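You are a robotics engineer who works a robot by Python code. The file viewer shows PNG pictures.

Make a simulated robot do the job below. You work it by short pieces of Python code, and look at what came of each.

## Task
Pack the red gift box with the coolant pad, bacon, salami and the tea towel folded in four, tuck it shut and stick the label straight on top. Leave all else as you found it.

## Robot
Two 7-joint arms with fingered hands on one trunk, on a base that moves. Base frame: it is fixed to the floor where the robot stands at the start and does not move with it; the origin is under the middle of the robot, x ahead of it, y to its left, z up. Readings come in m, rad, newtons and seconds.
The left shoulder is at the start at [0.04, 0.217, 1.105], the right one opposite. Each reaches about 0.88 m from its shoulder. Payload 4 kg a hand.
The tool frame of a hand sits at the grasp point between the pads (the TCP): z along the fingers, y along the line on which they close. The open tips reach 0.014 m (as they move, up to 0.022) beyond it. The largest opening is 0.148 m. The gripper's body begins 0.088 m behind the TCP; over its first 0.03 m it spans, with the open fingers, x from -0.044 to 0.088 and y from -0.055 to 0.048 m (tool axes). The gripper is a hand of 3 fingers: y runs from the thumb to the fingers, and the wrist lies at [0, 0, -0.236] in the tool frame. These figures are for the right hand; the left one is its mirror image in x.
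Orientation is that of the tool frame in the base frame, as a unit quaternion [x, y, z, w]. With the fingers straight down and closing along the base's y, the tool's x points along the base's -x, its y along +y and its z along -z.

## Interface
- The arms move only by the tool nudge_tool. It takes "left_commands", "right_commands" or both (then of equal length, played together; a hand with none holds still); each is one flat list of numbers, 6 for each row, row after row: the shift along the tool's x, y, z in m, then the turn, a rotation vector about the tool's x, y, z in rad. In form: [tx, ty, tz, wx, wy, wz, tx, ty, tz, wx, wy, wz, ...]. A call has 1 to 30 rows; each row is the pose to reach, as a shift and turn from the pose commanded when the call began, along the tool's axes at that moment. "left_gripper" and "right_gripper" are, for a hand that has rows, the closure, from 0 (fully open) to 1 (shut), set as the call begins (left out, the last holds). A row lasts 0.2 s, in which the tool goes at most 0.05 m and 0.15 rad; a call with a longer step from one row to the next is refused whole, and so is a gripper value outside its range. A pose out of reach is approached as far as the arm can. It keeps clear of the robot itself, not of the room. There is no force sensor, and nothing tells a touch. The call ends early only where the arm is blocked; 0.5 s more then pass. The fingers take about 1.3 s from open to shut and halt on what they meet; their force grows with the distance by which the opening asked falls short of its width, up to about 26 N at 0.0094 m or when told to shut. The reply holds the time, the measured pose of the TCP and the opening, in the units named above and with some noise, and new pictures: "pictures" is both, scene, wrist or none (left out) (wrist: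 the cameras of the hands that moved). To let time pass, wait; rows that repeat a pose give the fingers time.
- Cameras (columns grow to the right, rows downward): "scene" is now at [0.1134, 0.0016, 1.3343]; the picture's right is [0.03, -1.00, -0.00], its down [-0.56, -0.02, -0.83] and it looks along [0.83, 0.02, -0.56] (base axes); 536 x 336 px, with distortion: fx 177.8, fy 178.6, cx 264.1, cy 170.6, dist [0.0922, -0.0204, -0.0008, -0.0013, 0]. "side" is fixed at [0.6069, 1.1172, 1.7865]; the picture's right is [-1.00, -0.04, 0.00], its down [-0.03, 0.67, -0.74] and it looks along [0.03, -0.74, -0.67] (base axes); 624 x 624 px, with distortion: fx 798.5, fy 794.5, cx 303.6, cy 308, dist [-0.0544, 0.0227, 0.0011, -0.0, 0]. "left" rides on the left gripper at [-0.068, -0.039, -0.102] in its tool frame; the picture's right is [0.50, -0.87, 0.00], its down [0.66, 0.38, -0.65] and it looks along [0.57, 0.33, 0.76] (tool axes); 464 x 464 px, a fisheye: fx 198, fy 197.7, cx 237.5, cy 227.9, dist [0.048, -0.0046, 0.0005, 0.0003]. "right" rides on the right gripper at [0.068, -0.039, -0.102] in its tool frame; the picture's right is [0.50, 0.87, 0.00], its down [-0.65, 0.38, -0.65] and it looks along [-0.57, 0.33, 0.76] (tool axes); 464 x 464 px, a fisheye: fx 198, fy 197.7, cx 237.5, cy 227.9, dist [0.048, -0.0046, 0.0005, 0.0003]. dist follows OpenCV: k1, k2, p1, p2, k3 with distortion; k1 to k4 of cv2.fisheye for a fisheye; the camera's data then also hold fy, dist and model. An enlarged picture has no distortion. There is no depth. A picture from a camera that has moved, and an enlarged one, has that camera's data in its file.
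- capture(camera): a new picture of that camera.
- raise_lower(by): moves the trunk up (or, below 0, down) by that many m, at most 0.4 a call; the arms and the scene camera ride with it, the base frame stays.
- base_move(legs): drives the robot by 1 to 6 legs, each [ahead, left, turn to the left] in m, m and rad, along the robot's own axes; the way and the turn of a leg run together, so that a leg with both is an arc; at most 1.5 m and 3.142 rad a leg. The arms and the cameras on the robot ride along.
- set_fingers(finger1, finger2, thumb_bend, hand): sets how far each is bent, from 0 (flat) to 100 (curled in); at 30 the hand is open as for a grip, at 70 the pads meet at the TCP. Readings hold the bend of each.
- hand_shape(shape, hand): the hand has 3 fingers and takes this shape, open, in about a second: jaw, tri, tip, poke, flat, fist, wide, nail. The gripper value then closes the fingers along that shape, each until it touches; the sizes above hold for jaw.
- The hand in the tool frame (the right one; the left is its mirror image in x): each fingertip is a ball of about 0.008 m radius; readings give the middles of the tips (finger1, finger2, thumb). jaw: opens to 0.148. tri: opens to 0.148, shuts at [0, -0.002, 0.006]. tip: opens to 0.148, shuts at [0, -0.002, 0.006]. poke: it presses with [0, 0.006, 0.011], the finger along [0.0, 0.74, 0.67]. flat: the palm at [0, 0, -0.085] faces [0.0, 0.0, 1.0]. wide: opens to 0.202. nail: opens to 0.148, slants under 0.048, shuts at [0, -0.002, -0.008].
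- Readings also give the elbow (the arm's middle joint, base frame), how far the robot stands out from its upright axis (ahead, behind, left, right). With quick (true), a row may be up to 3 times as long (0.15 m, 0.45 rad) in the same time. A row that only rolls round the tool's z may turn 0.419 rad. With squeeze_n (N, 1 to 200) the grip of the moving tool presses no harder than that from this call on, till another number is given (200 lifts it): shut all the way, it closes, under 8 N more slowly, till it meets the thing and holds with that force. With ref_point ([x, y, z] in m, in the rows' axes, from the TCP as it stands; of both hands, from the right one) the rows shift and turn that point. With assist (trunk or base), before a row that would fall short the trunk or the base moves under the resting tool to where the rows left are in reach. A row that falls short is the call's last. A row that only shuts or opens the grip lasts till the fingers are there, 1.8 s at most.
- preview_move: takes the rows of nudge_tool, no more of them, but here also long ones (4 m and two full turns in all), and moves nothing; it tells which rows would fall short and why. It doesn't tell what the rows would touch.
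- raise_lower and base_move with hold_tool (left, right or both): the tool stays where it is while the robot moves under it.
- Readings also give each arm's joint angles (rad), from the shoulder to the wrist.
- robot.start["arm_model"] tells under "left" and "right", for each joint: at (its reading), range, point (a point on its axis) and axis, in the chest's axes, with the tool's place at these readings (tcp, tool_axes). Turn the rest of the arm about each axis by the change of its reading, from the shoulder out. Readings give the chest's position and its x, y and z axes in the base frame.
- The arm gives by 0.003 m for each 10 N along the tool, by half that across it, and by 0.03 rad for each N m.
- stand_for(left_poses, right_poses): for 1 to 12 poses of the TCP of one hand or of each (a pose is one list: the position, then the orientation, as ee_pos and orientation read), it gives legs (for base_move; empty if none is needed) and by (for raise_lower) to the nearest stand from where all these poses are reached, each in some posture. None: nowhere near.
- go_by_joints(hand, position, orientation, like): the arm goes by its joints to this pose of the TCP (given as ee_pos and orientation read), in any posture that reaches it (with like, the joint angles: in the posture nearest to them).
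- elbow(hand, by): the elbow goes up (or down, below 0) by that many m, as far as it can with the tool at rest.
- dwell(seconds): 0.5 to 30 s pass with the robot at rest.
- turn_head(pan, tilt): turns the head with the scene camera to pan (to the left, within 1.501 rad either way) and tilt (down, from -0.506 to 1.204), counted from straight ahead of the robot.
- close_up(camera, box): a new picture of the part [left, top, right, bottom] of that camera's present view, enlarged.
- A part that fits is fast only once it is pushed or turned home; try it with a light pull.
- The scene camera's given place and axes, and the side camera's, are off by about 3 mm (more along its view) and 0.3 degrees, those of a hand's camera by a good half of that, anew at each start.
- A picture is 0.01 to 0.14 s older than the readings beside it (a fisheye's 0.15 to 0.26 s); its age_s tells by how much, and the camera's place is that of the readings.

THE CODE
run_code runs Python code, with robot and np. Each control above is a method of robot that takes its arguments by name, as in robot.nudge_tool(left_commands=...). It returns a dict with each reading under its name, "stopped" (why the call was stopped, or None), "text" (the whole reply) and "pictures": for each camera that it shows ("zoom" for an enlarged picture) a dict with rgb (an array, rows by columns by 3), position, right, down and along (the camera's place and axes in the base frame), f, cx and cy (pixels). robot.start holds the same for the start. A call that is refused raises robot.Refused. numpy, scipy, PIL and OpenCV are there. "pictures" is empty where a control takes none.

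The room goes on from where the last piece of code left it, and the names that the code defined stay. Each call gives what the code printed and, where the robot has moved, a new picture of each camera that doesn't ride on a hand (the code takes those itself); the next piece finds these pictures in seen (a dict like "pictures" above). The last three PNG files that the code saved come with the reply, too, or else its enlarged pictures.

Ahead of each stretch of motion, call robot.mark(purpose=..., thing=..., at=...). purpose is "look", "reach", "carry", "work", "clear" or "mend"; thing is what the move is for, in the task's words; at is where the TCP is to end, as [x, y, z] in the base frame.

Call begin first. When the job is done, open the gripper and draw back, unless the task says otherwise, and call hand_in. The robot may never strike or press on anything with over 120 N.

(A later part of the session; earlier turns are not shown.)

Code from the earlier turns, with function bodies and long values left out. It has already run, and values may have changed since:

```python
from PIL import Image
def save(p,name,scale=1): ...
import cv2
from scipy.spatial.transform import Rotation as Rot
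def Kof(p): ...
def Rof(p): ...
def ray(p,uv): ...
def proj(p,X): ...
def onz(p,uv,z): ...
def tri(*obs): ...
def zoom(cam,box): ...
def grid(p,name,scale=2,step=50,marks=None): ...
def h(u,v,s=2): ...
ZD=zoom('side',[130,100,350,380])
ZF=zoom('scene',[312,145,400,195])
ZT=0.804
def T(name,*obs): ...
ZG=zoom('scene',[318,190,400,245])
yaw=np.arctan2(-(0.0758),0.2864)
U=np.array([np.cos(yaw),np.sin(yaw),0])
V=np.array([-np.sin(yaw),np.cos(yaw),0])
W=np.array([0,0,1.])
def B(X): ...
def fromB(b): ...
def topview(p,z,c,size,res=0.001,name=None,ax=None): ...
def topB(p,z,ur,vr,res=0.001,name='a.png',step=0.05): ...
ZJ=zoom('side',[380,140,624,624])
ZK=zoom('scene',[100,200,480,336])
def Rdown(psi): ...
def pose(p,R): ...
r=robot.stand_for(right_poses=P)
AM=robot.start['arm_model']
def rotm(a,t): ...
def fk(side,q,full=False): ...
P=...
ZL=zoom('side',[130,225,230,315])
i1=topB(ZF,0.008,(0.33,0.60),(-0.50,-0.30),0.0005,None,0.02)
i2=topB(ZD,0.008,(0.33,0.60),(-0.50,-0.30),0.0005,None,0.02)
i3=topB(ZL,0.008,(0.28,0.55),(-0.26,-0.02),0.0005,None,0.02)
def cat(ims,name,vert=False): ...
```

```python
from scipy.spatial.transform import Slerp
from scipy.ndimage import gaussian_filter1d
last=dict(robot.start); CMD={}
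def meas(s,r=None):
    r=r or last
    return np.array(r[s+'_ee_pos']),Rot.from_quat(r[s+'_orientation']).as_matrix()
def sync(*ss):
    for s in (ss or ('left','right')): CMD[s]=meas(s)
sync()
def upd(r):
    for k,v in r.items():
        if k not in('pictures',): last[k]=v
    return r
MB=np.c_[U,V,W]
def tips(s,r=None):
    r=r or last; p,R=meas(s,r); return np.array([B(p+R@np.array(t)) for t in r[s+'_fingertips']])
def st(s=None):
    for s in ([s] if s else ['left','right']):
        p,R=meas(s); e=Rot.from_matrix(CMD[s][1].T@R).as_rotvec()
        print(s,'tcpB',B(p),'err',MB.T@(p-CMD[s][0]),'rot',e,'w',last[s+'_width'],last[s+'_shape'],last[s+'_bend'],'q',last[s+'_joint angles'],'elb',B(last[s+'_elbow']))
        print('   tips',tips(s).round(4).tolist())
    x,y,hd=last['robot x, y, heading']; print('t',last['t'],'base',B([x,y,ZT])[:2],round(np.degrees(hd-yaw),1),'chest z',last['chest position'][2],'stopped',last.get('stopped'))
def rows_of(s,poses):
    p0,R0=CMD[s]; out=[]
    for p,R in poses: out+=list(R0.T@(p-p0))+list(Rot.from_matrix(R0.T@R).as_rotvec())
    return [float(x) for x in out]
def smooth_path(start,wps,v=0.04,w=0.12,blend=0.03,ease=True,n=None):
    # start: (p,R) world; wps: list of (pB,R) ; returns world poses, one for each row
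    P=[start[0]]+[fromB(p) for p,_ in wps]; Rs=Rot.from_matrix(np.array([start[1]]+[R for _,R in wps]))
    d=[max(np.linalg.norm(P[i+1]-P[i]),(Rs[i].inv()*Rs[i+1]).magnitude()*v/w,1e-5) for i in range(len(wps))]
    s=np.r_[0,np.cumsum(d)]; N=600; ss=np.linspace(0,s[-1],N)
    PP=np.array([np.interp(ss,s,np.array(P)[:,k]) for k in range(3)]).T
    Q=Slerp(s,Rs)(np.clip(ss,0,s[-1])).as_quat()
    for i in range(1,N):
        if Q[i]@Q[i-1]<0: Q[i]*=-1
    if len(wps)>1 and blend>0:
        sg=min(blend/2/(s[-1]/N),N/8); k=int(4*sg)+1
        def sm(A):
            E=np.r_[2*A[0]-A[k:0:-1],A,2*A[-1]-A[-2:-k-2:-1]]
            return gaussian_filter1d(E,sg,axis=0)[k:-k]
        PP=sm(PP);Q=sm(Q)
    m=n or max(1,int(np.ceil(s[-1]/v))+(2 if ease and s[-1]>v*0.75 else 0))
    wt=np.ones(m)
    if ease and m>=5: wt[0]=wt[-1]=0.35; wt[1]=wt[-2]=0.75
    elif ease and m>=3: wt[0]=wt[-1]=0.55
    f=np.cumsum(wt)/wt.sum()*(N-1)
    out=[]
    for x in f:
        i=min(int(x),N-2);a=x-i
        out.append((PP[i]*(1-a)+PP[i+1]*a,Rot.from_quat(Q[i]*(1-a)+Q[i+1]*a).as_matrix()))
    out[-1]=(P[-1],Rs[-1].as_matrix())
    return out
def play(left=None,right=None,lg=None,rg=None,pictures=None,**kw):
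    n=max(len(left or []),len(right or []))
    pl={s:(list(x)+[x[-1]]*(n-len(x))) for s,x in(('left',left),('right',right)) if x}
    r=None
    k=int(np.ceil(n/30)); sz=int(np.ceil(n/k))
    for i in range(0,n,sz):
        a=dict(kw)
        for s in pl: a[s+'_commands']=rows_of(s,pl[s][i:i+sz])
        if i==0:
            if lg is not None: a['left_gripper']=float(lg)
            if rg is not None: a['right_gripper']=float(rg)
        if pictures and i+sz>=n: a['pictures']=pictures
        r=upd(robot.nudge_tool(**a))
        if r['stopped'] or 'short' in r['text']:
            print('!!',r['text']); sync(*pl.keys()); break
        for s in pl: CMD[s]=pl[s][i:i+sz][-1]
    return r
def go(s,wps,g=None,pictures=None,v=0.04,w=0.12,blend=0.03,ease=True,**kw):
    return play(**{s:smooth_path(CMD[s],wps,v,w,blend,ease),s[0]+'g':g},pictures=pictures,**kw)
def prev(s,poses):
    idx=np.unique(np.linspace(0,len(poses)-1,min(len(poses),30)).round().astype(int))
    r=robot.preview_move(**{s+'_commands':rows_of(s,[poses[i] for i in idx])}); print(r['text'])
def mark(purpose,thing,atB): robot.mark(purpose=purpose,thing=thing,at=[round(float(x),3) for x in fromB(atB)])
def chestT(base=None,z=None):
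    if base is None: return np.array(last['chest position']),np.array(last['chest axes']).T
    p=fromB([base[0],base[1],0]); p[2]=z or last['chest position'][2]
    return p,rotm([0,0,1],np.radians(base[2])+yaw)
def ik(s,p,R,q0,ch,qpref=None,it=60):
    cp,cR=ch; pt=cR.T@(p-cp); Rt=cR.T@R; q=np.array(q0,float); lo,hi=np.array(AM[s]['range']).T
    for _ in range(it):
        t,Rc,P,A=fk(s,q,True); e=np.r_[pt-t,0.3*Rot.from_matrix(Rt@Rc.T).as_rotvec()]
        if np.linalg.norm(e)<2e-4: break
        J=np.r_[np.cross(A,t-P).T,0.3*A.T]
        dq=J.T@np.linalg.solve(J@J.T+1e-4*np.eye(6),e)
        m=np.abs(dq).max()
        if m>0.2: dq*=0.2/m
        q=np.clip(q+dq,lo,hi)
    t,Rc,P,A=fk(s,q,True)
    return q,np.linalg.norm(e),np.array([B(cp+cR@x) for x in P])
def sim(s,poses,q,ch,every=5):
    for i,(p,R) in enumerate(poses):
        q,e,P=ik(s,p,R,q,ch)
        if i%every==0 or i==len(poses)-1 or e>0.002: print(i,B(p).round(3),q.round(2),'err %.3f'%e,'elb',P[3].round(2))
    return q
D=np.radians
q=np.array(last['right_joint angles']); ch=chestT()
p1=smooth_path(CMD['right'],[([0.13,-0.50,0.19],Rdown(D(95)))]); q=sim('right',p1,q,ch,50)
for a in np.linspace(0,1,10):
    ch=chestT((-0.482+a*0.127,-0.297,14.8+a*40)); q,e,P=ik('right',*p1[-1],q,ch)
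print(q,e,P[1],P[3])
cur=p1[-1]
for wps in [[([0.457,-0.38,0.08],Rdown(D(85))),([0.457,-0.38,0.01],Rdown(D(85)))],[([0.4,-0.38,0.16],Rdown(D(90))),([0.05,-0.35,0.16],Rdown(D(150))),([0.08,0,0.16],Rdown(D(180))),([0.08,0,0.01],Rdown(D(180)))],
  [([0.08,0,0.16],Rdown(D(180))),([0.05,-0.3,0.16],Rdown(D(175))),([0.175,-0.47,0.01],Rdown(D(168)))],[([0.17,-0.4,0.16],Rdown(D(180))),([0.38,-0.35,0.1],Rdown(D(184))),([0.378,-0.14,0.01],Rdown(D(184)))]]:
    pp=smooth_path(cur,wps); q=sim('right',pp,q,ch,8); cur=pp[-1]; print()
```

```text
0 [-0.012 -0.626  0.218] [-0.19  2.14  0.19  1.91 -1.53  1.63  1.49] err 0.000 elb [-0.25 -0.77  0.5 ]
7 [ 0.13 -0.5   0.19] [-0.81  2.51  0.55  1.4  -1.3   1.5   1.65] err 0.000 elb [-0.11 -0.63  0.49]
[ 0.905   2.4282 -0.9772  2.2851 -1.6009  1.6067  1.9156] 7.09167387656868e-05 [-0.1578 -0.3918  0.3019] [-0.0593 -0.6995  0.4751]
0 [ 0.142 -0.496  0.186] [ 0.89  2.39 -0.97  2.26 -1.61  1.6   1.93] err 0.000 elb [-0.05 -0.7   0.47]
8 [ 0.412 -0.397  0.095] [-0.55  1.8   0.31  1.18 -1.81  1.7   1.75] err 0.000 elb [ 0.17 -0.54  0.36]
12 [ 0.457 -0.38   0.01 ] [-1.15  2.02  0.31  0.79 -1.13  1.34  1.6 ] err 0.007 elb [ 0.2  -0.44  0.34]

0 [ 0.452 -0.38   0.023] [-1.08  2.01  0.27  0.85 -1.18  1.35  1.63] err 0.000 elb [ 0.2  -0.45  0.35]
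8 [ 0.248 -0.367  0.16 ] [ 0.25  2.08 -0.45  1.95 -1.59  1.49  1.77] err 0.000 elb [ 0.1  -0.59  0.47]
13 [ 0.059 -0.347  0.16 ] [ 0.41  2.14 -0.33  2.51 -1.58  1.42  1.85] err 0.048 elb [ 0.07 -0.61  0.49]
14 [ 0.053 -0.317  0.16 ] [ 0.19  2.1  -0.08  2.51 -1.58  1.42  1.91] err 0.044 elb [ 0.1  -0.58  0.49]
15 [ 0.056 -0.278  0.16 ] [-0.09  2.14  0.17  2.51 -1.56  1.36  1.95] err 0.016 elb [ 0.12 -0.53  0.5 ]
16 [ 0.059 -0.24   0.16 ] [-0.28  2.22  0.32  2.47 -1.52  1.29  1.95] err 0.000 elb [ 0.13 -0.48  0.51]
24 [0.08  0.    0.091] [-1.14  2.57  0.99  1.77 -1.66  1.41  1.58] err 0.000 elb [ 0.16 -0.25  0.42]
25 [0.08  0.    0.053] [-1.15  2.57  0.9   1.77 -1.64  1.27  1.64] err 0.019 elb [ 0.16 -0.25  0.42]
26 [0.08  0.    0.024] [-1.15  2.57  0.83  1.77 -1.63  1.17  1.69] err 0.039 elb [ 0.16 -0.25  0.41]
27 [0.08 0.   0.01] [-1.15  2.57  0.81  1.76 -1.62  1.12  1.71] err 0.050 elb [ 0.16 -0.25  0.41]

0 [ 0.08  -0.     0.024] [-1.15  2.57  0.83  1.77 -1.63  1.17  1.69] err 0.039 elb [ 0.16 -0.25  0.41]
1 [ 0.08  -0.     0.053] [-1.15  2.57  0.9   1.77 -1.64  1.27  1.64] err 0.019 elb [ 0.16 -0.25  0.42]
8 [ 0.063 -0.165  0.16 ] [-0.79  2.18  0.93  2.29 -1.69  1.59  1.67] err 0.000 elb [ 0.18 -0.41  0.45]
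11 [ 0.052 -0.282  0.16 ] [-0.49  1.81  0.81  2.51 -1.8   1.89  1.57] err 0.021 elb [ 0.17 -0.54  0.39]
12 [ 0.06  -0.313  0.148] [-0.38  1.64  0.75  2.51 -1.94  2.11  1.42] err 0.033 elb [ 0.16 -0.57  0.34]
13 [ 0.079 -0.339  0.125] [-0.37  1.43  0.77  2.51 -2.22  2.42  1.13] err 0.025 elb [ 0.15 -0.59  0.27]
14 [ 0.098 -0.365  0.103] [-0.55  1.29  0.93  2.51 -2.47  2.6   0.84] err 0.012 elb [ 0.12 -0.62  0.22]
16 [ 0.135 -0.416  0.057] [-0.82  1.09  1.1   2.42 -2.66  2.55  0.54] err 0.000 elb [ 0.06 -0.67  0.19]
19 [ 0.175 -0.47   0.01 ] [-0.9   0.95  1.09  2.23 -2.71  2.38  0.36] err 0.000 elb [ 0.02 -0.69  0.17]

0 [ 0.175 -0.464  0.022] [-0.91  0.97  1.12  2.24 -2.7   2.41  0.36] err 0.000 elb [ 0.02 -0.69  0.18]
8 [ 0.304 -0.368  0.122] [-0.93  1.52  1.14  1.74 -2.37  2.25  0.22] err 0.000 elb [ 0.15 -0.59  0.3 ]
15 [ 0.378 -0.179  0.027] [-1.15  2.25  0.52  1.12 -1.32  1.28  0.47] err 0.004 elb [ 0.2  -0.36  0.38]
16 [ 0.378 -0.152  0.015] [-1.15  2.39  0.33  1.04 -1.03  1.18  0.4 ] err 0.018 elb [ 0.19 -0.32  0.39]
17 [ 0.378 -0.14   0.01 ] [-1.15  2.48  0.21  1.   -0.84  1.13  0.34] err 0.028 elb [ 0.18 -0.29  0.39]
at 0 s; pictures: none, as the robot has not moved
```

```python
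from scipy.optimize import least_squares
def ik_el(s,p,R,ch,sw,q0):
    # sw: elbow swivel, 0 = level outward, + = up (deg)
    cp,cR=ch; pt=cR.T@(p-cp); Rt=cR.T@R; lo,hi=np.array(AM[s]['range']).T
    def f(q):
        t,Rc,P,A=fk(s,q,True)
        return np.r_[(pt-t)*10,3*Rot.from_matrix(Rt@Rc.T).as_rotvec(),0.1*(swv(s,P)-D(sw))]
    o=least_squares(f,np.clip(q0,lo+1e-3,hi-1e-3),bounds=(lo,hi))
    t,Rc,P,A=fk(s,o.x,True)
    return o.x,np.linalg.norm(pt-t),np.array([B(cp+cR@x) for x in P]),np.degrees(swv(s,P))
def swv(s,P):
    n=P[5]-P[1];n/=np.linalg.norm(n); up=np.array([0,0,1.])-n*n[2];up/=np.linalg.norm(up)
    out=np.cross(n,up)*(1 if s=='right' else -1); e=P[3]-P[1]
    return np.arctan2(e@up,e@out)
for s in['left','right']: print(s,np.degrees(swv(s,fk(s,last[s+'_joint angles'],True)[2])))
qA=np.array([1.87,0.82,-1.43,1.94,-2.09,2.3,1.0])
for sw in [0,20,40]:
    print('sw',sw)
    q,e,P,a=ik_el('right',fromB([0.13,-0.5,0.19]),Rdown(D(95)),chestT(),sw,qA); print('start',q.round(2),round(e,4),P[3].round(2),round(a))
    ch=chestT((-0.355,-0.297,55))
    for nm,p,ps in [('hold',[0.13,-0.5,0.19],95),('cool',[0.457,-0.38,0.01],85),('mid',[0.11,-0.28,0.16],150),('box hi',[0.08,0,0.16],180),('box',[0.08,0,0.01],180),('bacon',[0.175,-0.47,0.01],168),('sal',[0.378,-0.14,0.01],184)]:
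        q,e,P,a=ik_el('right',fromB(p),Rdown(D(ps)),ch,sw,q); print(nm,q.round(2),round(e,4),P[3].round(2),round(a))
prev('right',smooth_path(CMD['right'],[([0.13,-0.50,0.19],Rdown(D(95))),([0.2,-0.45,0.05],Rdown(D(95))),([0.08,-0.15,0.02],Rdown(D(95)))]))
```

```text
left -6.091204029470484
right 23.291000015114545
sw 0
start [ 1.87  0.85 -1.66  1.4  -2.15  2.15  1.55] 0.0 [-0.08 -0.68  0.38] 0
hold [ 1.21  2.29 -0.99  2.29 -1.86  2.01  1.85] 0.0 [-0.03 -0.72  0.4 ] 0
cool [ 1.27  1.27 -1.32  0.79 -2.17  1.8   1.57] 0.0 [ 0.2  -0.48  0.27] 0
mid [ 2.82  1.38 -2.57  2.38 -1.9   1.97  1.74] 0.0 [ 0.16 -0.55  0.38] 0
box hi [ 1.76  0.66 -1.55  1.73 -2.1   2.07  1.35] 0.0 [ 0.18 -0.26  0.36] 0
box [ 1.45  0.67 -1.58  1.76 -2.25  1.82  1.48] 0.0 [ 0.18 -0.26  0.27] 0
bacon [ 1.77  2.09 -1.88  2.23 -2.32  1.86  0.73] 0.0 [ 0.03 -0.71  0.26] 0
sal [ 1.42  0.95 -1.49  1.   -2.18  1.8   0.38] 0.0 [ 0.21 -0.36  0.27] 0
sw 20
start [ 2.14  0.79 -2.15  1.4  -1.72  1.8   1.66] 0.0 [-0.09 -0.67  0.44] 20
hold [ 0.89  2.44 -0.98  2.29 -1.58  1.58  1.91] 0.0 [-0.06 -0.7   0.48] 20
cool [ 1.66  1.26 -2.02  0.79 -1.77  1.6   1.64] 0.0 [ 0.2  -0.47  0.3 ] 20
mid [ 2.82  1.38 -2.57  2.38 -1.9   1.96  1.74] 0.0002 [ 0.16 -0.55  0.38] 0
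box hi [ 2.04  0.61 -1.98  1.73 -1.71  1.67  1.46] 0.0 [ 0.16 -0.26  0.43] 20
box [ 1.74  0.62 -2.01  1.76 -1.9   1.43  1.65] 0.0 [ 0.18 -0.24  0.34] 20
bacon [ 1.21  2.05 -1.61  2.23 -2.06  1.42  0.96] 0.0 [ 0.04 -0.69  0.35] 20
sal [ 1.66  0.92 -2.    1.   -1.78  1.55  0.47] 0.0 [ 0.21 -0.35  0.31] 20
sw 40
start [ 2.32  0.65 -2.56  1.4  -1.33  1.52  1.65] 0.0 [-0.11 -0.64  0.49] 40
hold [ 0.65  2.57 -1.02  2.29 -1.36  1.27  1.88] 0.0 [-0.07 -0.65  0.54] 37
cool [ 1.91  1.19 -2.57  0.79 -1.38  1.43  1.64] 0.0 [ 0.2  -0.46  0.33] 39
mid [ 2.82  1.38 -2.57  2.38 -1.9   1.96  1.75] 0.0004 [ 0.16 -0.55  0.38] 0
box hi [ 2.26  0.48 -2.36  1.73 -1.35  1.33  1.45] 0.0 [ 0.12 -0.26  0.5 ] 40
box [ 1.96  0.48 -2.39  1.76 -1.57  1.07  1.71] 0.0 [ 0.15 -0.22  0.41] 40
bacon [ 0.64  2.08 -1.32  2.23 -1.86  1.    1.12] 0.0 [ 0.07 -0.65  0.43] 40
sal [ 1.84  0.83 -2.46  1.   -1.38  1.33  0.47] 0.0 [ 0.2  -0.33  0.35] 40
right hand would fall short: row 10, 11, 12, 13, 14, 15, 16, 17, 18, 19, 20 (row 10: joint 1, 2 at its end (1 is at the shoulder); short by 0.02 m and 0.0 rad; another posture of the arm reaches the last pose; with assist the robot looks for a place from which the rows are in reach)
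right fingertips at the last pose, as now bent (base frame): [[0.517, 0.052, 0.82], [0.657, 0.028, 0.82], [0.566, -0.081, 0.82]]
at 0 s; pictures: scene, side
```

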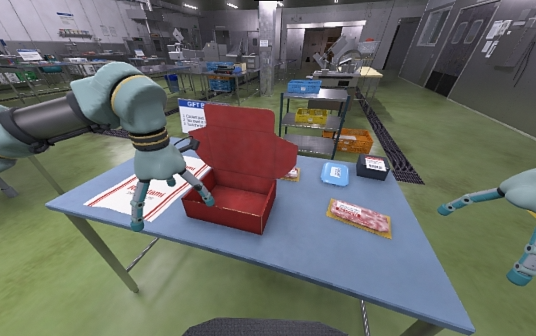

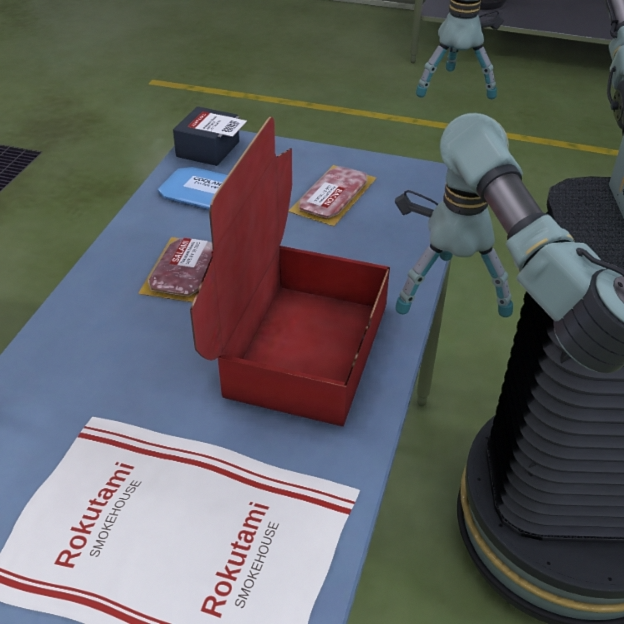

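```python
def jpath(s,q0,q1,ch,n=8):
    cp,cR=ch
    for a in np.linspace(0,1,n):
        t,Rc,P,A=fk(s,np.array(q0)*(1-a)+np.array(q1)*a,True); print(B(cp+cR@t).round(3),'z',(MB.T@cR@Rc[:,2]).round(2),'elb',B(cp+cR@P[3]).round(2))
q1,e,P,a=ik_el('right',fromB([0.16,-0.53,0.15]),Rdown(D(95)),chestT(),-5,qA); print(q1,e,P[3])
jpath('right',last['right_joint angles'],q1,chestT())
q=q1
for a in np.linspace(0,1,12):
    ch=chestT((-0.482+a*0.127,-0.297,14.8+a*37)); q,e,P=ik('right',fromB([0.16,-0.53,0.15]),Rdown(D(95)),q,ch)
print(q,e,P[1],P[3])
pp=smooth_path((fromB([0.16,-0.53,0.15]),Rdown(D(95))),[([0.457,-0.38,0.08],Rdown(D(85))),([0.457,-0.38,0.01],Rdown(D(85)))]); q=sim('right',pp,q,ch,3)
print('left')
pl=smooth_path(CMD['left'],[([-0.30,0.20,0.20],Rdown(D(20)))]); ql=sim('left',pl,last['left_joint angles'],chestT(),3)
prev('left',pl)
```

```text
[ 1.7021  0.8574 -1.5177  1.2707 -2.2891  2.1658  1.4054] 8.252325904466732e-16 [-0.0719 -0.6781  0.3374]
[-0.025 -0.633  0.222] z [ 0.  0. -1.] elb [-0.26 -0.78  0.49]
[-0.021 -0.694  0.201] z [ 0.04  0.11 -0.99] elb [-0.29 -0.82  0.44]
[-0.014 -0.719  0.157] z [ 0.05  0.22 -0.98] elb [-0.29 -0.84  0.37]
[ 0.006 -0.708  0.11 ] z [ 0.02  0.31 -0.95] elb [-0.27 -0.84  0.31]
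[ 0.039 -0.668  0.078] z [-0.04  0.34 -0.94] elb [-0.22 -0.82  0.27]
[ 0.078 -0.616  0.071] z [-0.08  0.3  -0.95] elb [-0.16 -0.78  0.26]
[ 0.12  -0.566  0.094] z [-0.08  0.19 -0.98] elb [-0.11 -0.73  0.28]
[ 0.16 -0.53  0.15] z [-0. -0. -1.] elb [-0.07 -0.68  0.34]
[ 1.7379  2.1063 -1.3292  2.1868 -2.4092  2.5172  1.4896] 1.4145710914552074e-05 [-0.1631 -0.402   0.3018] [-0.0034 -0.7314  0.2818]
0 [ 0.171 -0.524  0.147] [ 1.75  2.08 -1.35  2.16 -2.42  2.5   1.51] err 0.000 elb [ 0.01 -0.73  0.28]
3 [ 0.259 -0.48   0.127] [ 1.83  1.85 -1.55  1.88 -2.43  2.36  1.6 ] err 0.000 elb [ 0.08 -0.68  0.28]
6 [ 0.355 -0.431  0.104] [ 1.86  1.58 -1.74  1.47 -2.3   2.1   1.68] err 0.000 elb [ 0.14 -0.61  0.3 ]
9 [ 0.448 -0.384  0.079] [ 1.72  1.24 -1.79  0.85 -2.08  1.88  1.57] err 0.000 elb [ 0.19 -0.49  0.32]
12 [ 0.457 -0.38   0.01 ] [ 1.51  1.18 -1.74  0.73 -1.93  1.69  1.59] err 0.000 elb [ 0.2  -0.47  0.29]
left
0 [-0.128  0.039  0.224] [ 1.87  0.84 -1.45  1.94 -2.08  2.29 -1.29] err 0.000 elb [-0.32  0.23  0.38]
3 [-0.165  0.074  0.219] [ 1.92  0.98 -1.5   2.03 -2.05  2.26 -1.64] err 0.000 elb [-0.37  0.25  0.38]
6 [-0.205  0.111  0.213] [ 1.99  1.14 -1.57  2.1  -2.04  2.26 -2.07] err 0.000 elb [-0.42  0.27  0.38]
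9 [-0.245  0.149  0.208] [ 2.09  1.29 -1.67  2.14 -2.07  2.31 -2.55] err 0.000 elb [-0.48  0.28  0.36]
12 [-0.285  0.186  0.202] [ 2.48  1.43 -2.07  2.15 -2.11  2.33 -3.  ] err 0.015 elb [-0.53  0.28  0.35]
13 [-0.295  0.196  0.201] [ 2.96  1.41 -2.57  2.15 -2.03  2.23 -3.  ] err 0.040 elb [-0.55  0.28  0.37]
14 [-0.3  0.2  0.2] [ 2.97  1.44 -2.57  2.15 -2.07  2.28 -3.  ] err 0.064 elb [-0.56  0.28  0.36]
left hand would fall short: row 13, 14, 15 (row 13: joint 7 at its end (1 is at the shoulder); short by 0.006 m and 0.035 rad; another posture of the arm reaches the last pose; with assist the robot looks for a place from which the rows are in reach)
left fingertips at the last pose, as now bent (base frame): [[0.349, 0.367, 0.999], [0.336, 0.509, 1.0], [0.22, 0.427, 0.999]]
at 0 s; pictures: scene, side
```

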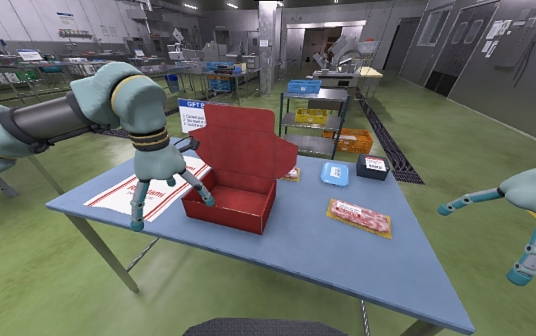

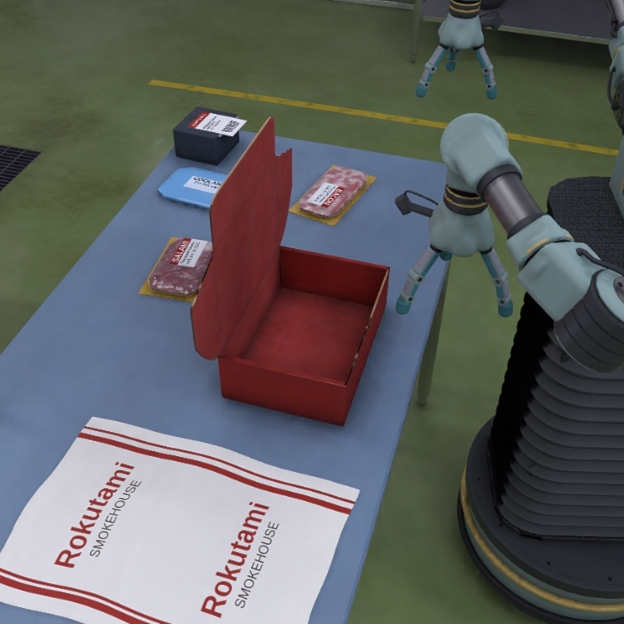

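```python
mark('reach','coolant pad',[0.457,-0.38,0.01])
pT=fromB([0.16,-0.53,0.18]); RT=Rdown(D(95))
q1,e,P,a=ik_el('right',pT,RT,chestT(),-5,qA)
r=upd(robot.go_by_joints(hand='right',position=[float(x) for x in pT],orientation=pose(pT,RT)[3:],like=[float(x) for x in q1]))
CMD['right']=(pT,RT); print(r['text']); st('right')
R1=robot.capture(camera='right')['pictures']['right']
sg=fromB([0.58,0.48,0.15]); print(proj(R1,sg))
grid(R1,'a.png',2,50,[sg])
```

```text
t: 5.0
left_ee_pos: [0.4316, 0.2303, 1.0277]
left_orientation: [0.0, 1.0, 0.0, -0.001]
left_width: 0.148
left_shape: jaw
left_bend: [30.0, 30.0, 30.0]
left_fingertips: [[-0.0707, 0.0409, 0.0061], [0.0706, 0.0417, 0.0059], [-0.0003, -0.0822, 0.0063]]
left_joint angles: [1.869, 0.826, -1.436, 1.941, -2.086, 2.295, -1.237]
left_elbow: [0.296, 0.4678, 1.1882]
right_ee_pos: [0.5616, -0.3878, 0.9842]
right_orientation: [0.086, 0.996, 0.0, -0.003]
right_width: 0.1479
right_shape: jaw
right_bend: [30.0, 30.0, 30.0]
right_fingertips: [[0.0707, 0.0416, 0.0054], [-0.0708, 0.041, 0.0055], [0.0002, -0.0826, 0.0062]]
right_joint angles: [1.772, 0.85, -1.527, 1.255, -2.311, 2.251, 1.347]
right_elbow: [0.3001, -0.4697, 1.1585]
trunk travel left (down, up): [-0.275, 0.231]
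robot x, y, heading: [0.0011, -0.0006, 0.006]
stands out: [0.65, 0.276, 0.532, 0.536]
chest position: [0.005, -0.0002, 1.1058]
chest axes: [[1.0, 0.0, -0.0046], [0.0, 1.0, 0.0004], [0.0046, -0.0004, 1.0]]
head pan, tilt: [0.028, 0.588]
right tcpB [ 0.1598 -0.5283  0.1802] err [-0.0002  0.0017  0.0002] rot [0.0005 0.006  0.0008] w 0.1479 jaw [30.0, 30.0, 30.0] q [1.772, 0.85, -1.527, 1.255, -2.311, 2.251, 1.347] elb [-0.0721 -0.6744  0.3545]
   tips [[0.0857, -0.493, 0.1752], [0.2267, -0.4814, 0.1743], [0.1667, -0.6106, 0.174]]
t 5.0 base [-0.4812 -0.2974] 15.2 chest z 1.1058 stopped None
[[354.1108 361.6582]]
at 5 s; pictures: scene, side, a.png
```

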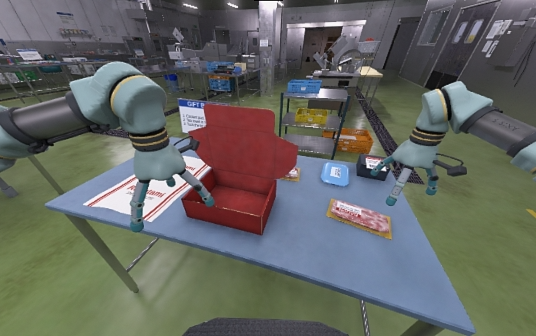

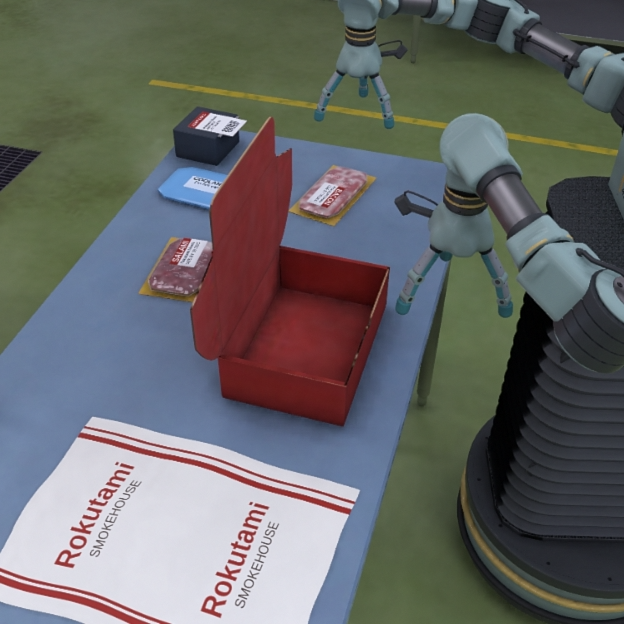

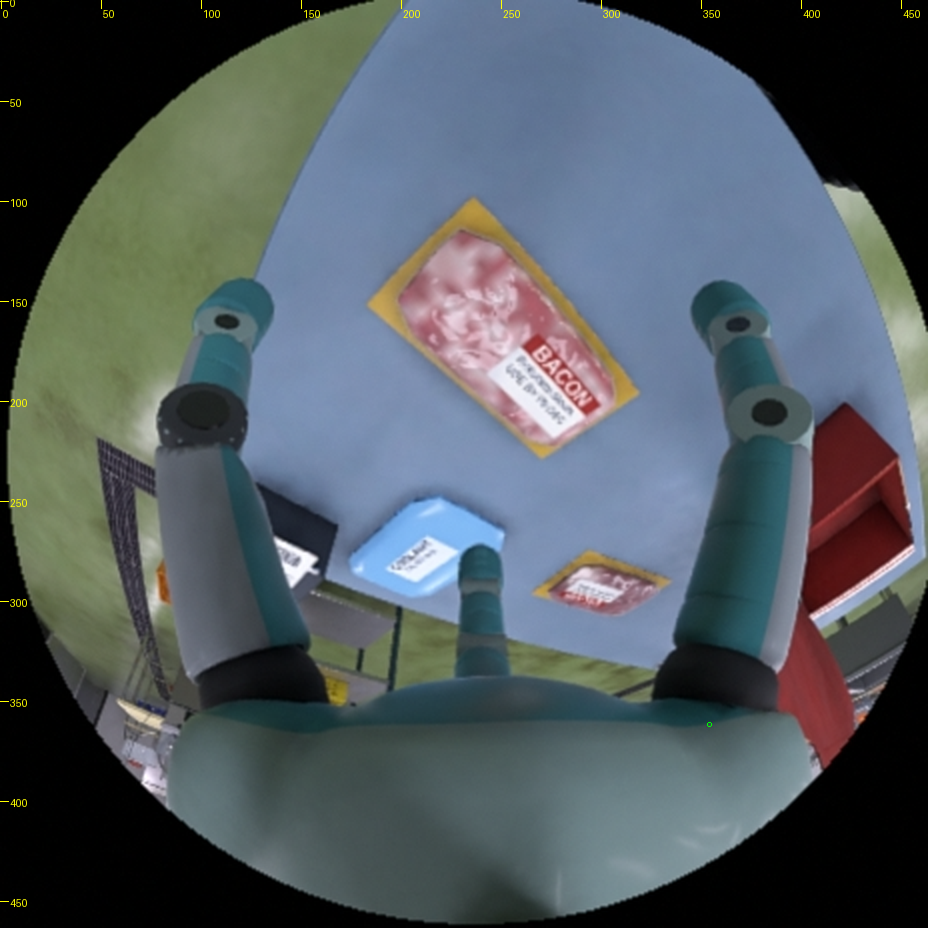

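```python
for uv in [(474,198),(368,305),(542,458),(639,393)]: print('bacon',B(onz(R1,h(*uv),ZT+0.001)))
def leg_to(u,v,hdg):
    x,y,hd=last['robot x, y, heading']; t=fromB([u,v,0]); th=D(hdg)+yaw-hd
    d=np.array([[np.cos(hd),np.sin(hd)],[-np.sin(hd),np.cos(hd)]])@(t[:2]-[x,y])
    if abs(th)>1e-4:
        Vm=np.array([[np.sin(th),np.cos(th)-1],[1-np.cos(th),np.sin(th)]])/th; d=np.linalg.solve(Vm,d)
    return [float(d[0]),float(d[1]),float(th)]
lg=leg_to(-0.358,-0.297,52); print(lg)
r=upd(robot.base_move(legs=[lg],hold_tool='right')); print(r['text']); sync(); st()
```

```text
bacon [ 0.1137 -0.563   0.001 ]
bacon [ 0.2193 -0.5843  0.001 ]
bacon [ 0.2602 -0.3817  0.001 ]
bacon [ 0.1542 -0.36    0.001 ]
[0.10460817368644537, -0.06896789665574103, 0.6428387075260883]
t: 10.6
left_ee_pos: [0.3335, 0.4054, 1.0285]
left_orientation: [-0.309, 0.951, 0.001, -0.001]
left_width: 0.148
left_shape: jaw
left_bend: [30.0, 30.0, 30.0]
left_fingertips: [[-0.0707, 0.0409, 0.0061], [0.0706, 0.0417, 0.0059], [-0.0003, -0.0822, 0.0063]]
left_joint angles: [1.874, 0.82, -1.44, 1.929, -2.084, 2.297, -1.246]
left_elbow: [0.0869, 0.516, 1.1862]
right_ee_pos: [0.5572, -0.3974, 0.9843]
right_orientation: [0.091, 0.996, 0.0, 0.0]
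right_width: 0.1479
right_shape: jaw
right_bend: [30.0, 30.0, 30.0]
right_fingertips: [[0.0707, 0.0416, 0.0054], [-0.0708, 0.041, 0.0055], [0.0002, -0.0826, 0.0062]]
right_joint angles: [1.744, 2.065, -1.204, 2.15, -2.585, 2.8, 1.267]
right_elbow: [0.3557, -0.5429, 1.0857]
trunk travel left (down, up): [-0.273, 0.233]
robot x, y, heading: [0.1225, -0.0316, 0.631]
stands out: [0.527, 0.276, 0.53, 0.626]
chest position: [0.122, -0.0332, 1.102]
chest axes: [[0.8095, 0.5872, -0.0025], [-0.5872, 0.8095, 0.0011], [0.0027, 0.0005, 1.0]]
head pan, tilt: [0.028, 0.588]
left tcpB [-0.2637  0.1801  0.2245] err [0. 0. 0.] rot [0. 0. 0.] w 0.148 jaw [30.0, 30.0, 30.0] q [1.874, 0.82, -1.44, 1.929, -2.084, 2.297, -1.246] elb [-0.5304  0.224   0.3822]
   tips [[-0.2508, 0.2608, 0.2184], [-0.3406, 0.1517, 0.2188], [-0.1998, 0.1284, 0.218]]
right tcpB [ 0.158  -0.5387  0.1803] err [0. 0. 0.] rot [0. 0. 0.] w 0.1479 jaw [30.0, 30.0, 30.0] q [1.744, 2.065, -1.204, 2.15, -2.585, 2.8, 1.267] elb [ 0.0004 -0.7309  0.2817]
   tips [[0.0843, -0.5026, 0.1749], [0.2254, -0.4924, 0.1748], [0.1641, -0.6211, 0.1741]]
t 10.6 base [-0.3559 -0.2963] 51.0 chest z 1.102 stopped None
at 11 s; pictures: scene, side
```

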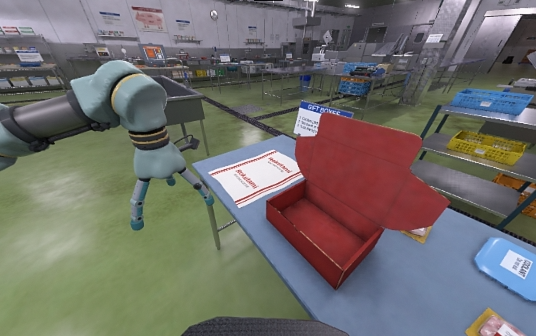

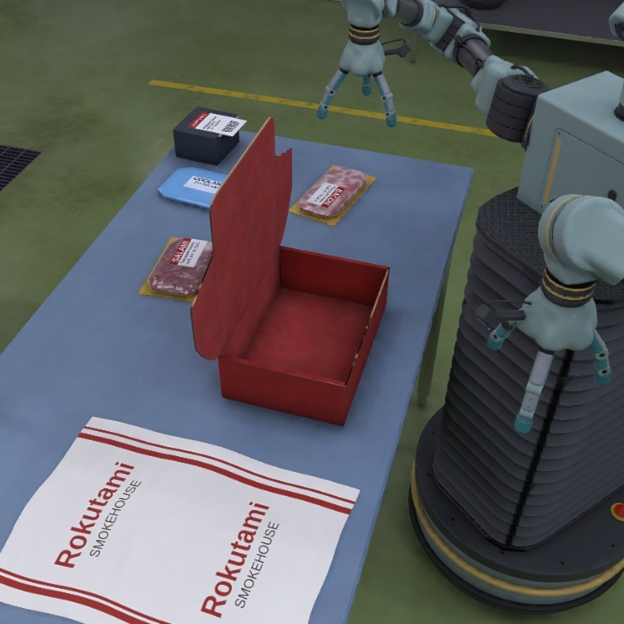

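```python
Zs=zoom('scene',[285,92,365,145]); save(Zs,'b.png',1.5)
pp=smooth_path(CMD['right'],[([0.43,-0.395,0.085],Rdown(D(85))),([0.454,-0.384,0.05],Rdown(D(85)))])
prev('right',pp+smooth_path(pp[-1],[([0.459,-0.381,0.008],Rdown(D(85)))]))
r=upd(robot.hand_shape(shape='wide',hand='right')); print(r['right_fingertips'],r['right_bend'],r['right_width'])
r=play(right=pp,rg=0.04,pictures='wrist'); st('right'); print(r['right_fingertips'])
R2=r['pictures']['right']; grid(R2,'a.png',2)
```

```text
every row is in reach
right fingertips at the last pose, as now bent (base frame): [[0.835, -0.26, 0.806], [0.969, -0.309, 0.807], [0.86, -0.4, 0.807]]
[[0.0942, 0.055, -0.0113], [-0.0947, 0.0557, -0.0104], [0.0, -0.1096, -0.013]] [6.0, 5.0, 0.0] 0.2011
right tcpB [ 0.4544 -0.3846  0.0508] err [ 0.0004 -0.0006  0.0008] rot [ 0.002  -0.0003  0.0017] w 0.1913 wide [10.0, 10.0, 5.0] q [1.456, 1.203, -1.395, 0.808, -2.279, 1.936, 1.518] elb [ 0.1885 -0.4942  0.2853]
   tips [[0.3688, -0.3241, 0.0603], [0.5498, -0.339, 0.0605], [0.4451, -0.4899, 0.0604]]
t 14.5 base [-0.3559 -0.2963] 50.9 chest z 1.1024 stopped None
[[0.0907, 0.0527, -0.0096], [-0.091, 0.0539, -0.0098], [-0.0001, -0.1057, -0.0094]]
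at 15 s; pictures: scene, side, b.png, a.png
```

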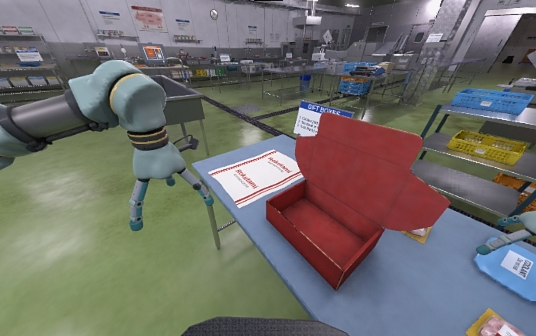

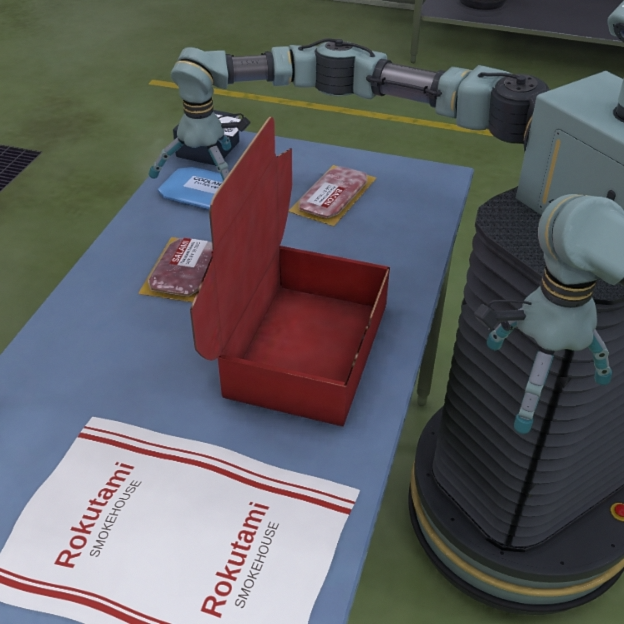

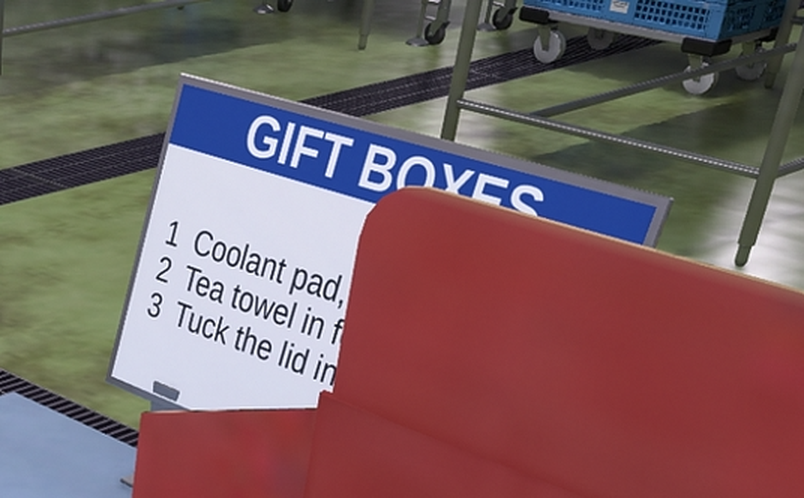

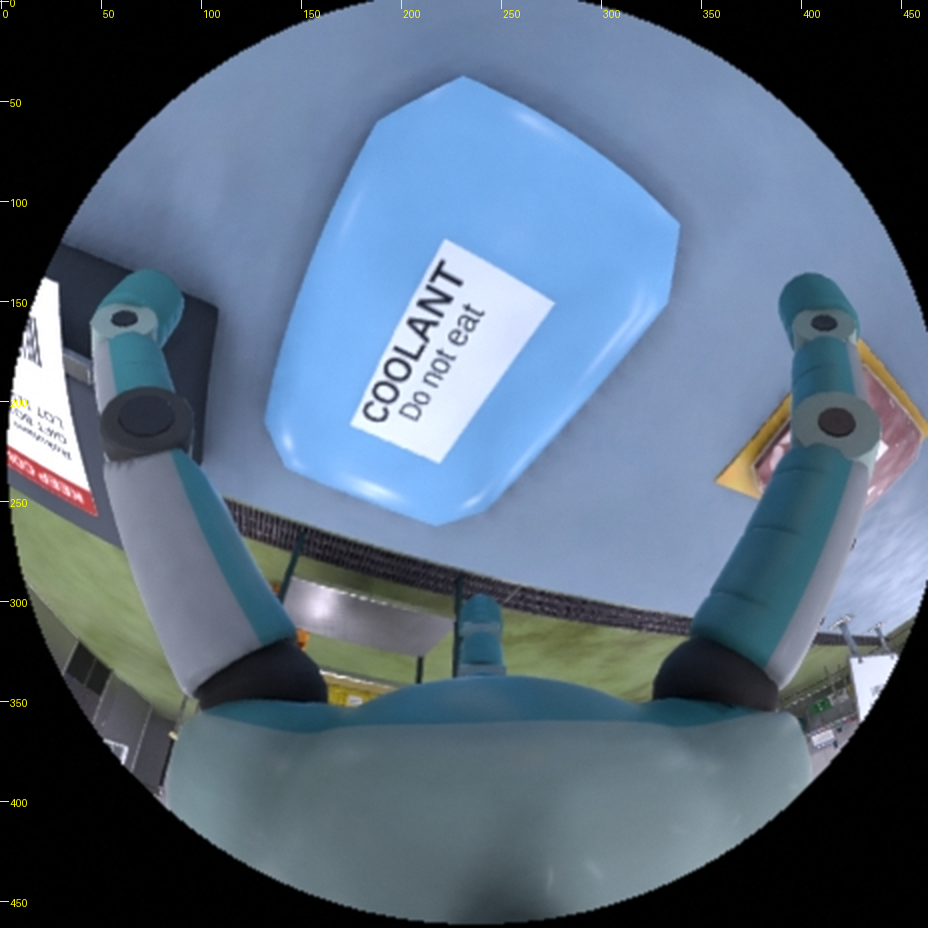

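```python
Zs=zoom('right',[410,305,464,365]); 
im=Image.fromarray(Zs['rgb']); im.save('b.png')
print({k:v for k,v in Zs.items() if k!='rgb'})
# rectify onto the sign's plane
def planeview(p,c,ax,ay,size,res):
    nx,ny=int(size[0]/res),int(size[1]/res)
    a,b=np.meshgrid((np.arange(nx)-nx/2)*res,(np.arange(ny)-ny/2)*res)
    X=c+a[...,None]*ax+b[...,None]*ay
    uv=proj(p,X.reshape(-1,3)).reshape(ny,nx,2).astype(np.float32)
    return cv2.remap(p['rgb'],uv[...,0],uv[...,1],cv2.INTER_CUBIC)
Image.fromarray(planeview(Zs,fromB([0.58,0.45,0.13]),-V,-W,(0.9,0.3),0.001)).save('c.png')
cs=[B(onz(R2,h(*uv),ZT+0.009)) for uv in [(463,75),(376,122),(265,420),(285,466),(435,525),(484,511),(668,302),(680,223)]]
print(np.array(cs),np.mean(cs,0))
cs=[B(onz(R2,h(*uv),ZT+0.015)) for uv in [(445,239),(351,427),(439,463),(555,303)]]
print(np.array(cs),np.mean(cs,0))
topB(R2,0.009,(0.32,0.60),(-0.53,-0.28),0.0004,'a.png',0.02);
```

```text
{'position': array([ 0.8053, -0.3393,  0.9558]), 'right': array([-0.1755,  0.9845, -0.001 ]), 'down': array([0.7446, 0.1333, 0.6541]), 'along': array([ 0.6441,  0.1141, -0.7565]), 'f': 288.5, 'cx': -154.8, 'cy': -154.8, 'age_s': 0.181}
[[ 0.3562 -0.4359  0.009 ]
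 [ 0.3807 -0.4551  0.009 ]
 [ 0.5167 -0.4683  0.009 ]
 [ 0.5432 -0.4547  0.009 ]
 [ 0.5516 -0.3662  0.009 ]
 [ 0.5288 -0.3463  0.009 ]
 [ 0.3912 -0.3327  0.009 ]
 [ 0.3636 -0.3474  0.009 ]] [ 0.454  -0.4008  0.009 ]
[[ 0.4085 -0.4184  0.015 ]
 [ 0.4979 -0.4264  0.015 ]
 [ 0.5012 -0.383   0.015 ]
 [ 0.4126 -0.3741  0.015 ]] [ 0.4551 -0.4005  0.015 ]
at 15 s; pictures: b.png, c.png, a.png
```

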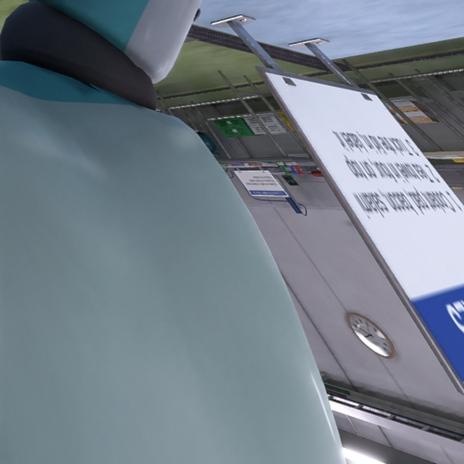

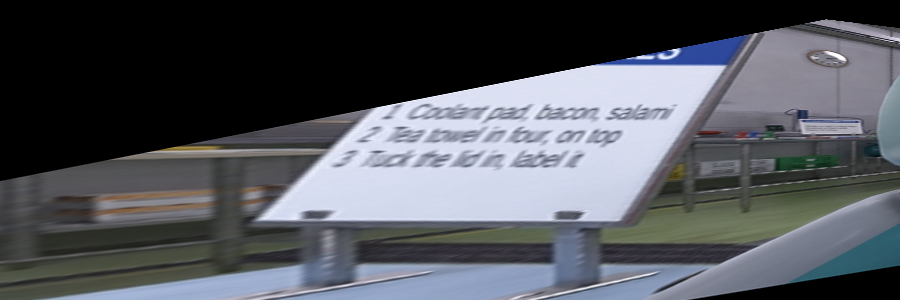

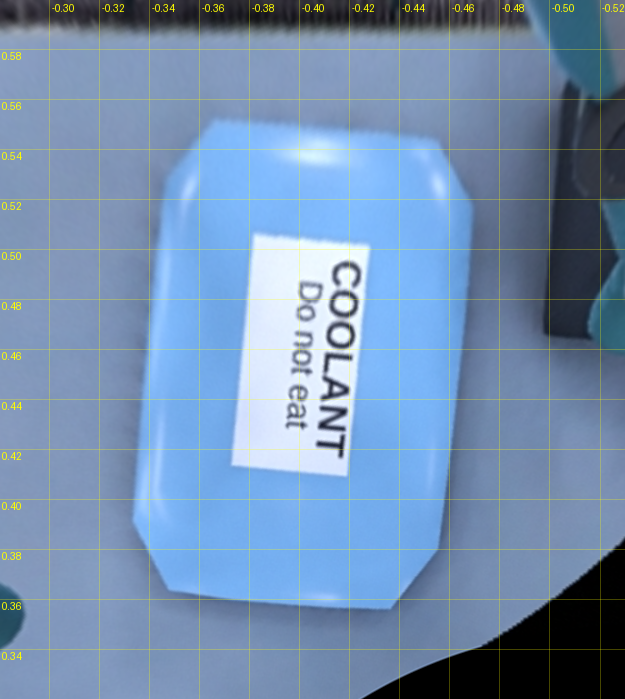

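```python
Rg=Rdown(D(84.7)); pg=np.array([0.4555,-0.4007,0])+0.0206*np.array([np.cos(D(84.7)),np.sin(D(84.7)),0])+[0,0,0.0105]
mark('reach','coolant pad',pg)
go('right',[(pg,Rg)],v=0.02); st('right')
r=play(right=[CMD['right']],rg=1.0,squeeze_n=15,pictures='wrist'); st('right'); print(r['right_fingertips'])
R3=r['pictures']['right']; grid(R3,'a.png',2)
save(zoom('side',[140,110,260,230]),'b.png',1.5)
```

```text
right tcpB [ 0.4583 -0.3803  0.011 ] err [ 0.0009 -0.0001  0.0005] rot [ 0.0016 -0.0023 -0.0035] w 0.1913 wide [10.0, 10.0, 5.0] q [1.351, 1.161, -1.356, 0.737, -2.215, 1.824, 1.541] elb [ 0.1944 -0.4781  0.2672]
   tips [[0.3726, -0.3197, 0.0203], [0.5537, -0.3347, 0.0209], [0.449, -0.4856, 0.0206]]
t 15.9 base [-0.3559 -0.2963] 50.9 chest z 1.1024 stopped None
right tcpB [ 0.4572 -0.3813  0.0142] err [-0.0002 -0.0011  0.0037] rot [ 0.0016 -0.0023  0.0047] w 0.1416 wide [34.0, 33.0, 30.0] q [1.354, 1.161, -1.358, 0.737, -2.218, 1.831, 1.546] elb [ 0.1944 -0.4781  0.2672]
   tips [[0.3975, -0.3364, 0.0065], [0.526, -0.3479, 0.0085], [0.4482, -0.4677, 0.0101]]
t 18.7 base [-0.3559 -0.2963] 50.9 chest z 1.1026 stopped None
[[0.0637, 0.0389, 0.0075], [-0.0653, 0.04, 0.0058], [0.0005, -0.0868, 0.0042]]
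at 19 s; pictures: scene, side, a.png, b.png
```

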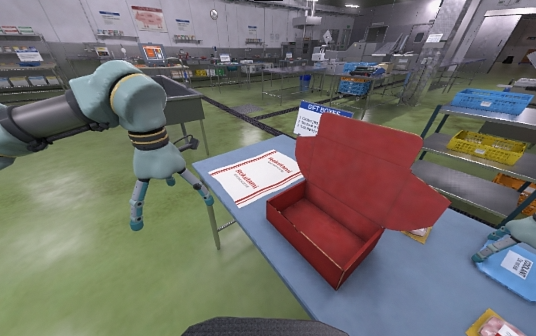

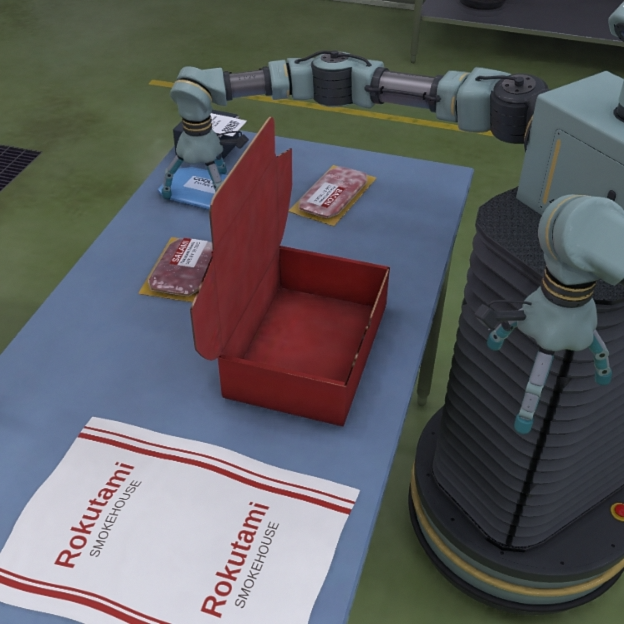

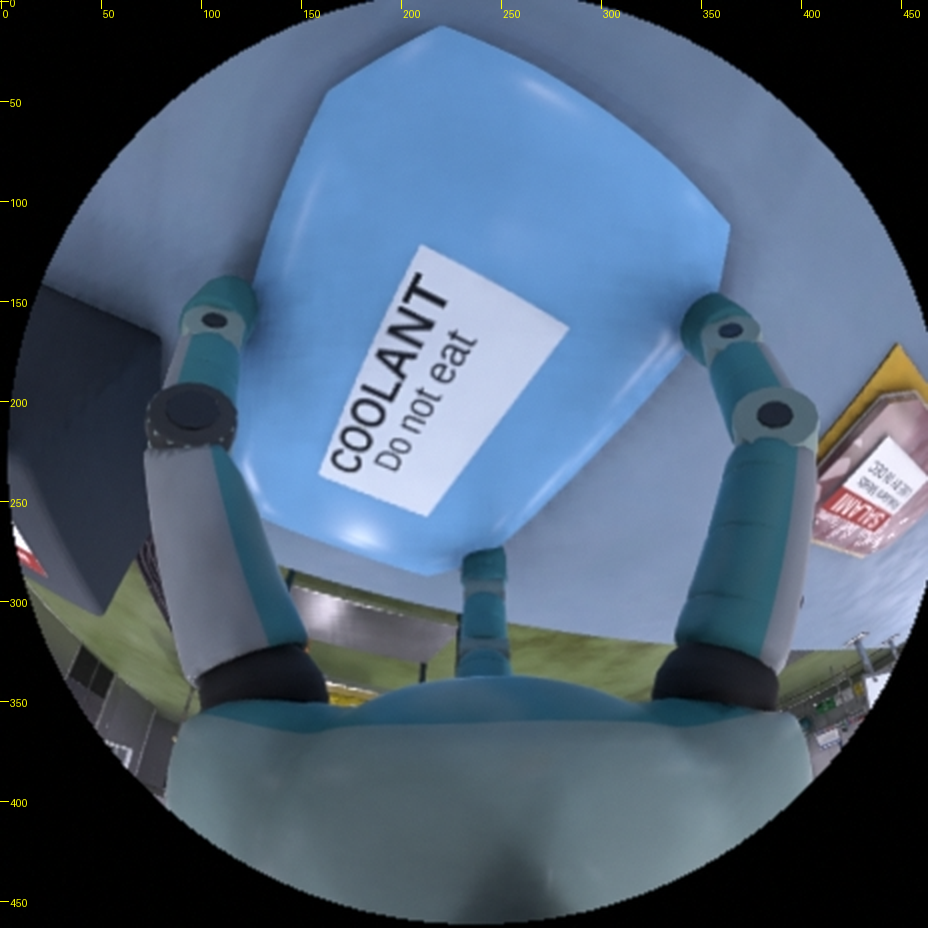

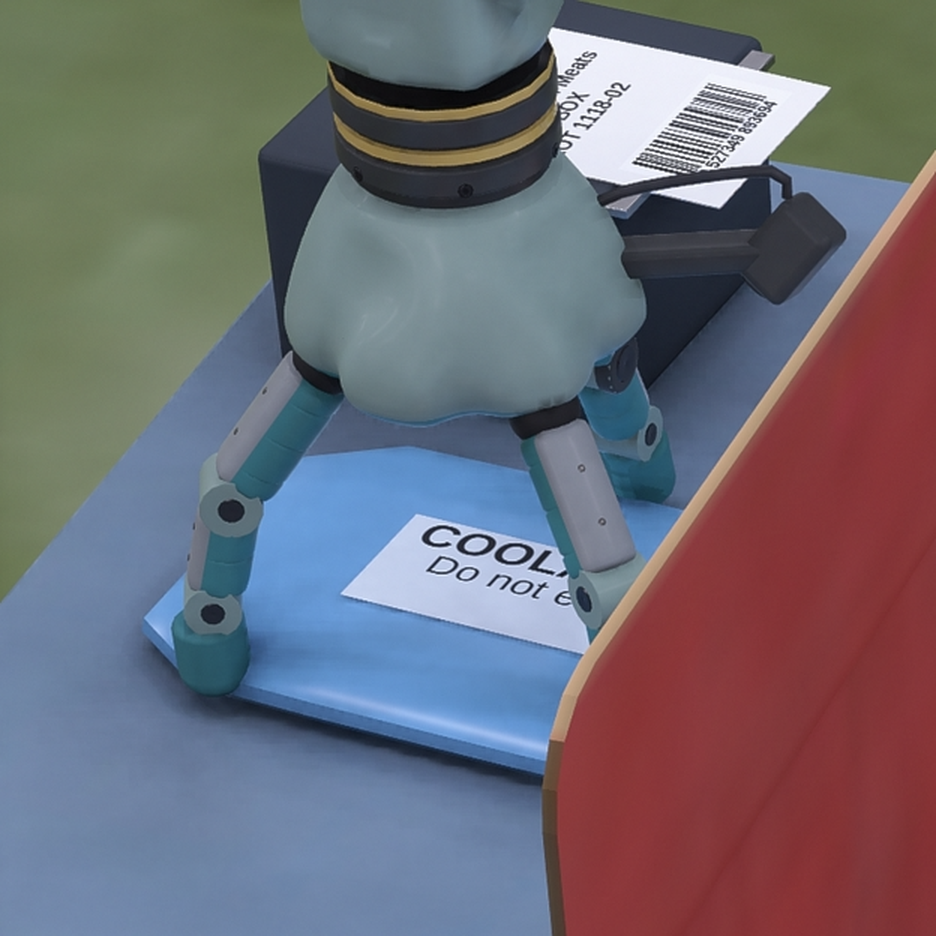

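```python
print('label before',np.array([B(onz(R3,h(*uv),ZT+0.015)) for uv in [(421,244),(319,474),(428,517),(569,328)]]))
mark('carry','coolant pad',[0.08,0,0.014])
r=go('right',[(pg+[-0.002,0,0.04],Rg)],v=0.015,pictures='wrist'); st('right'); print(r['right_fingertips'])
R4=r['pictures']['right']; grid(R4,'a.png',2)
save(zoom('side',[140,100,260,220]),'b.png',1.5)
```

```text
label before [[ 0.4086 -0.4187  0.015 ]
 [ 0.4965 -0.4269  0.015 ]
 [ 0.5012 -0.3825  0.015 ]
 [ 0.4129 -0.3746  0.015 ]]
right tcpB [ 0.4552 -0.3812  0.0512] err [-0.0002 -0.001   0.0007] rot [ 0.0016 -0.0023  0.0047] w 0.0846 wide [49.0, 49.0, 45.0] q [1.461, 1.187, -1.395, 0.789, -2.283, 1.937, 1.524] elb [ 0.1934 -0.4872  0.2864]
   tips [[0.4162, -0.3529, 0.0451], [0.4971, -0.3613, 0.0446], [0.4502, -0.4351, 0.0452]]
t 21.1 base [-0.3559 -0.2963] 50.9 chest z 1.1021 stopped None
[[0.0415, 0.0244, 0.006], [-0.0398, 0.0239, 0.0067], [-0.0003, -0.0541, 0.0061]]
at 23 s; pictures: scene, side, a.png, b.png
```

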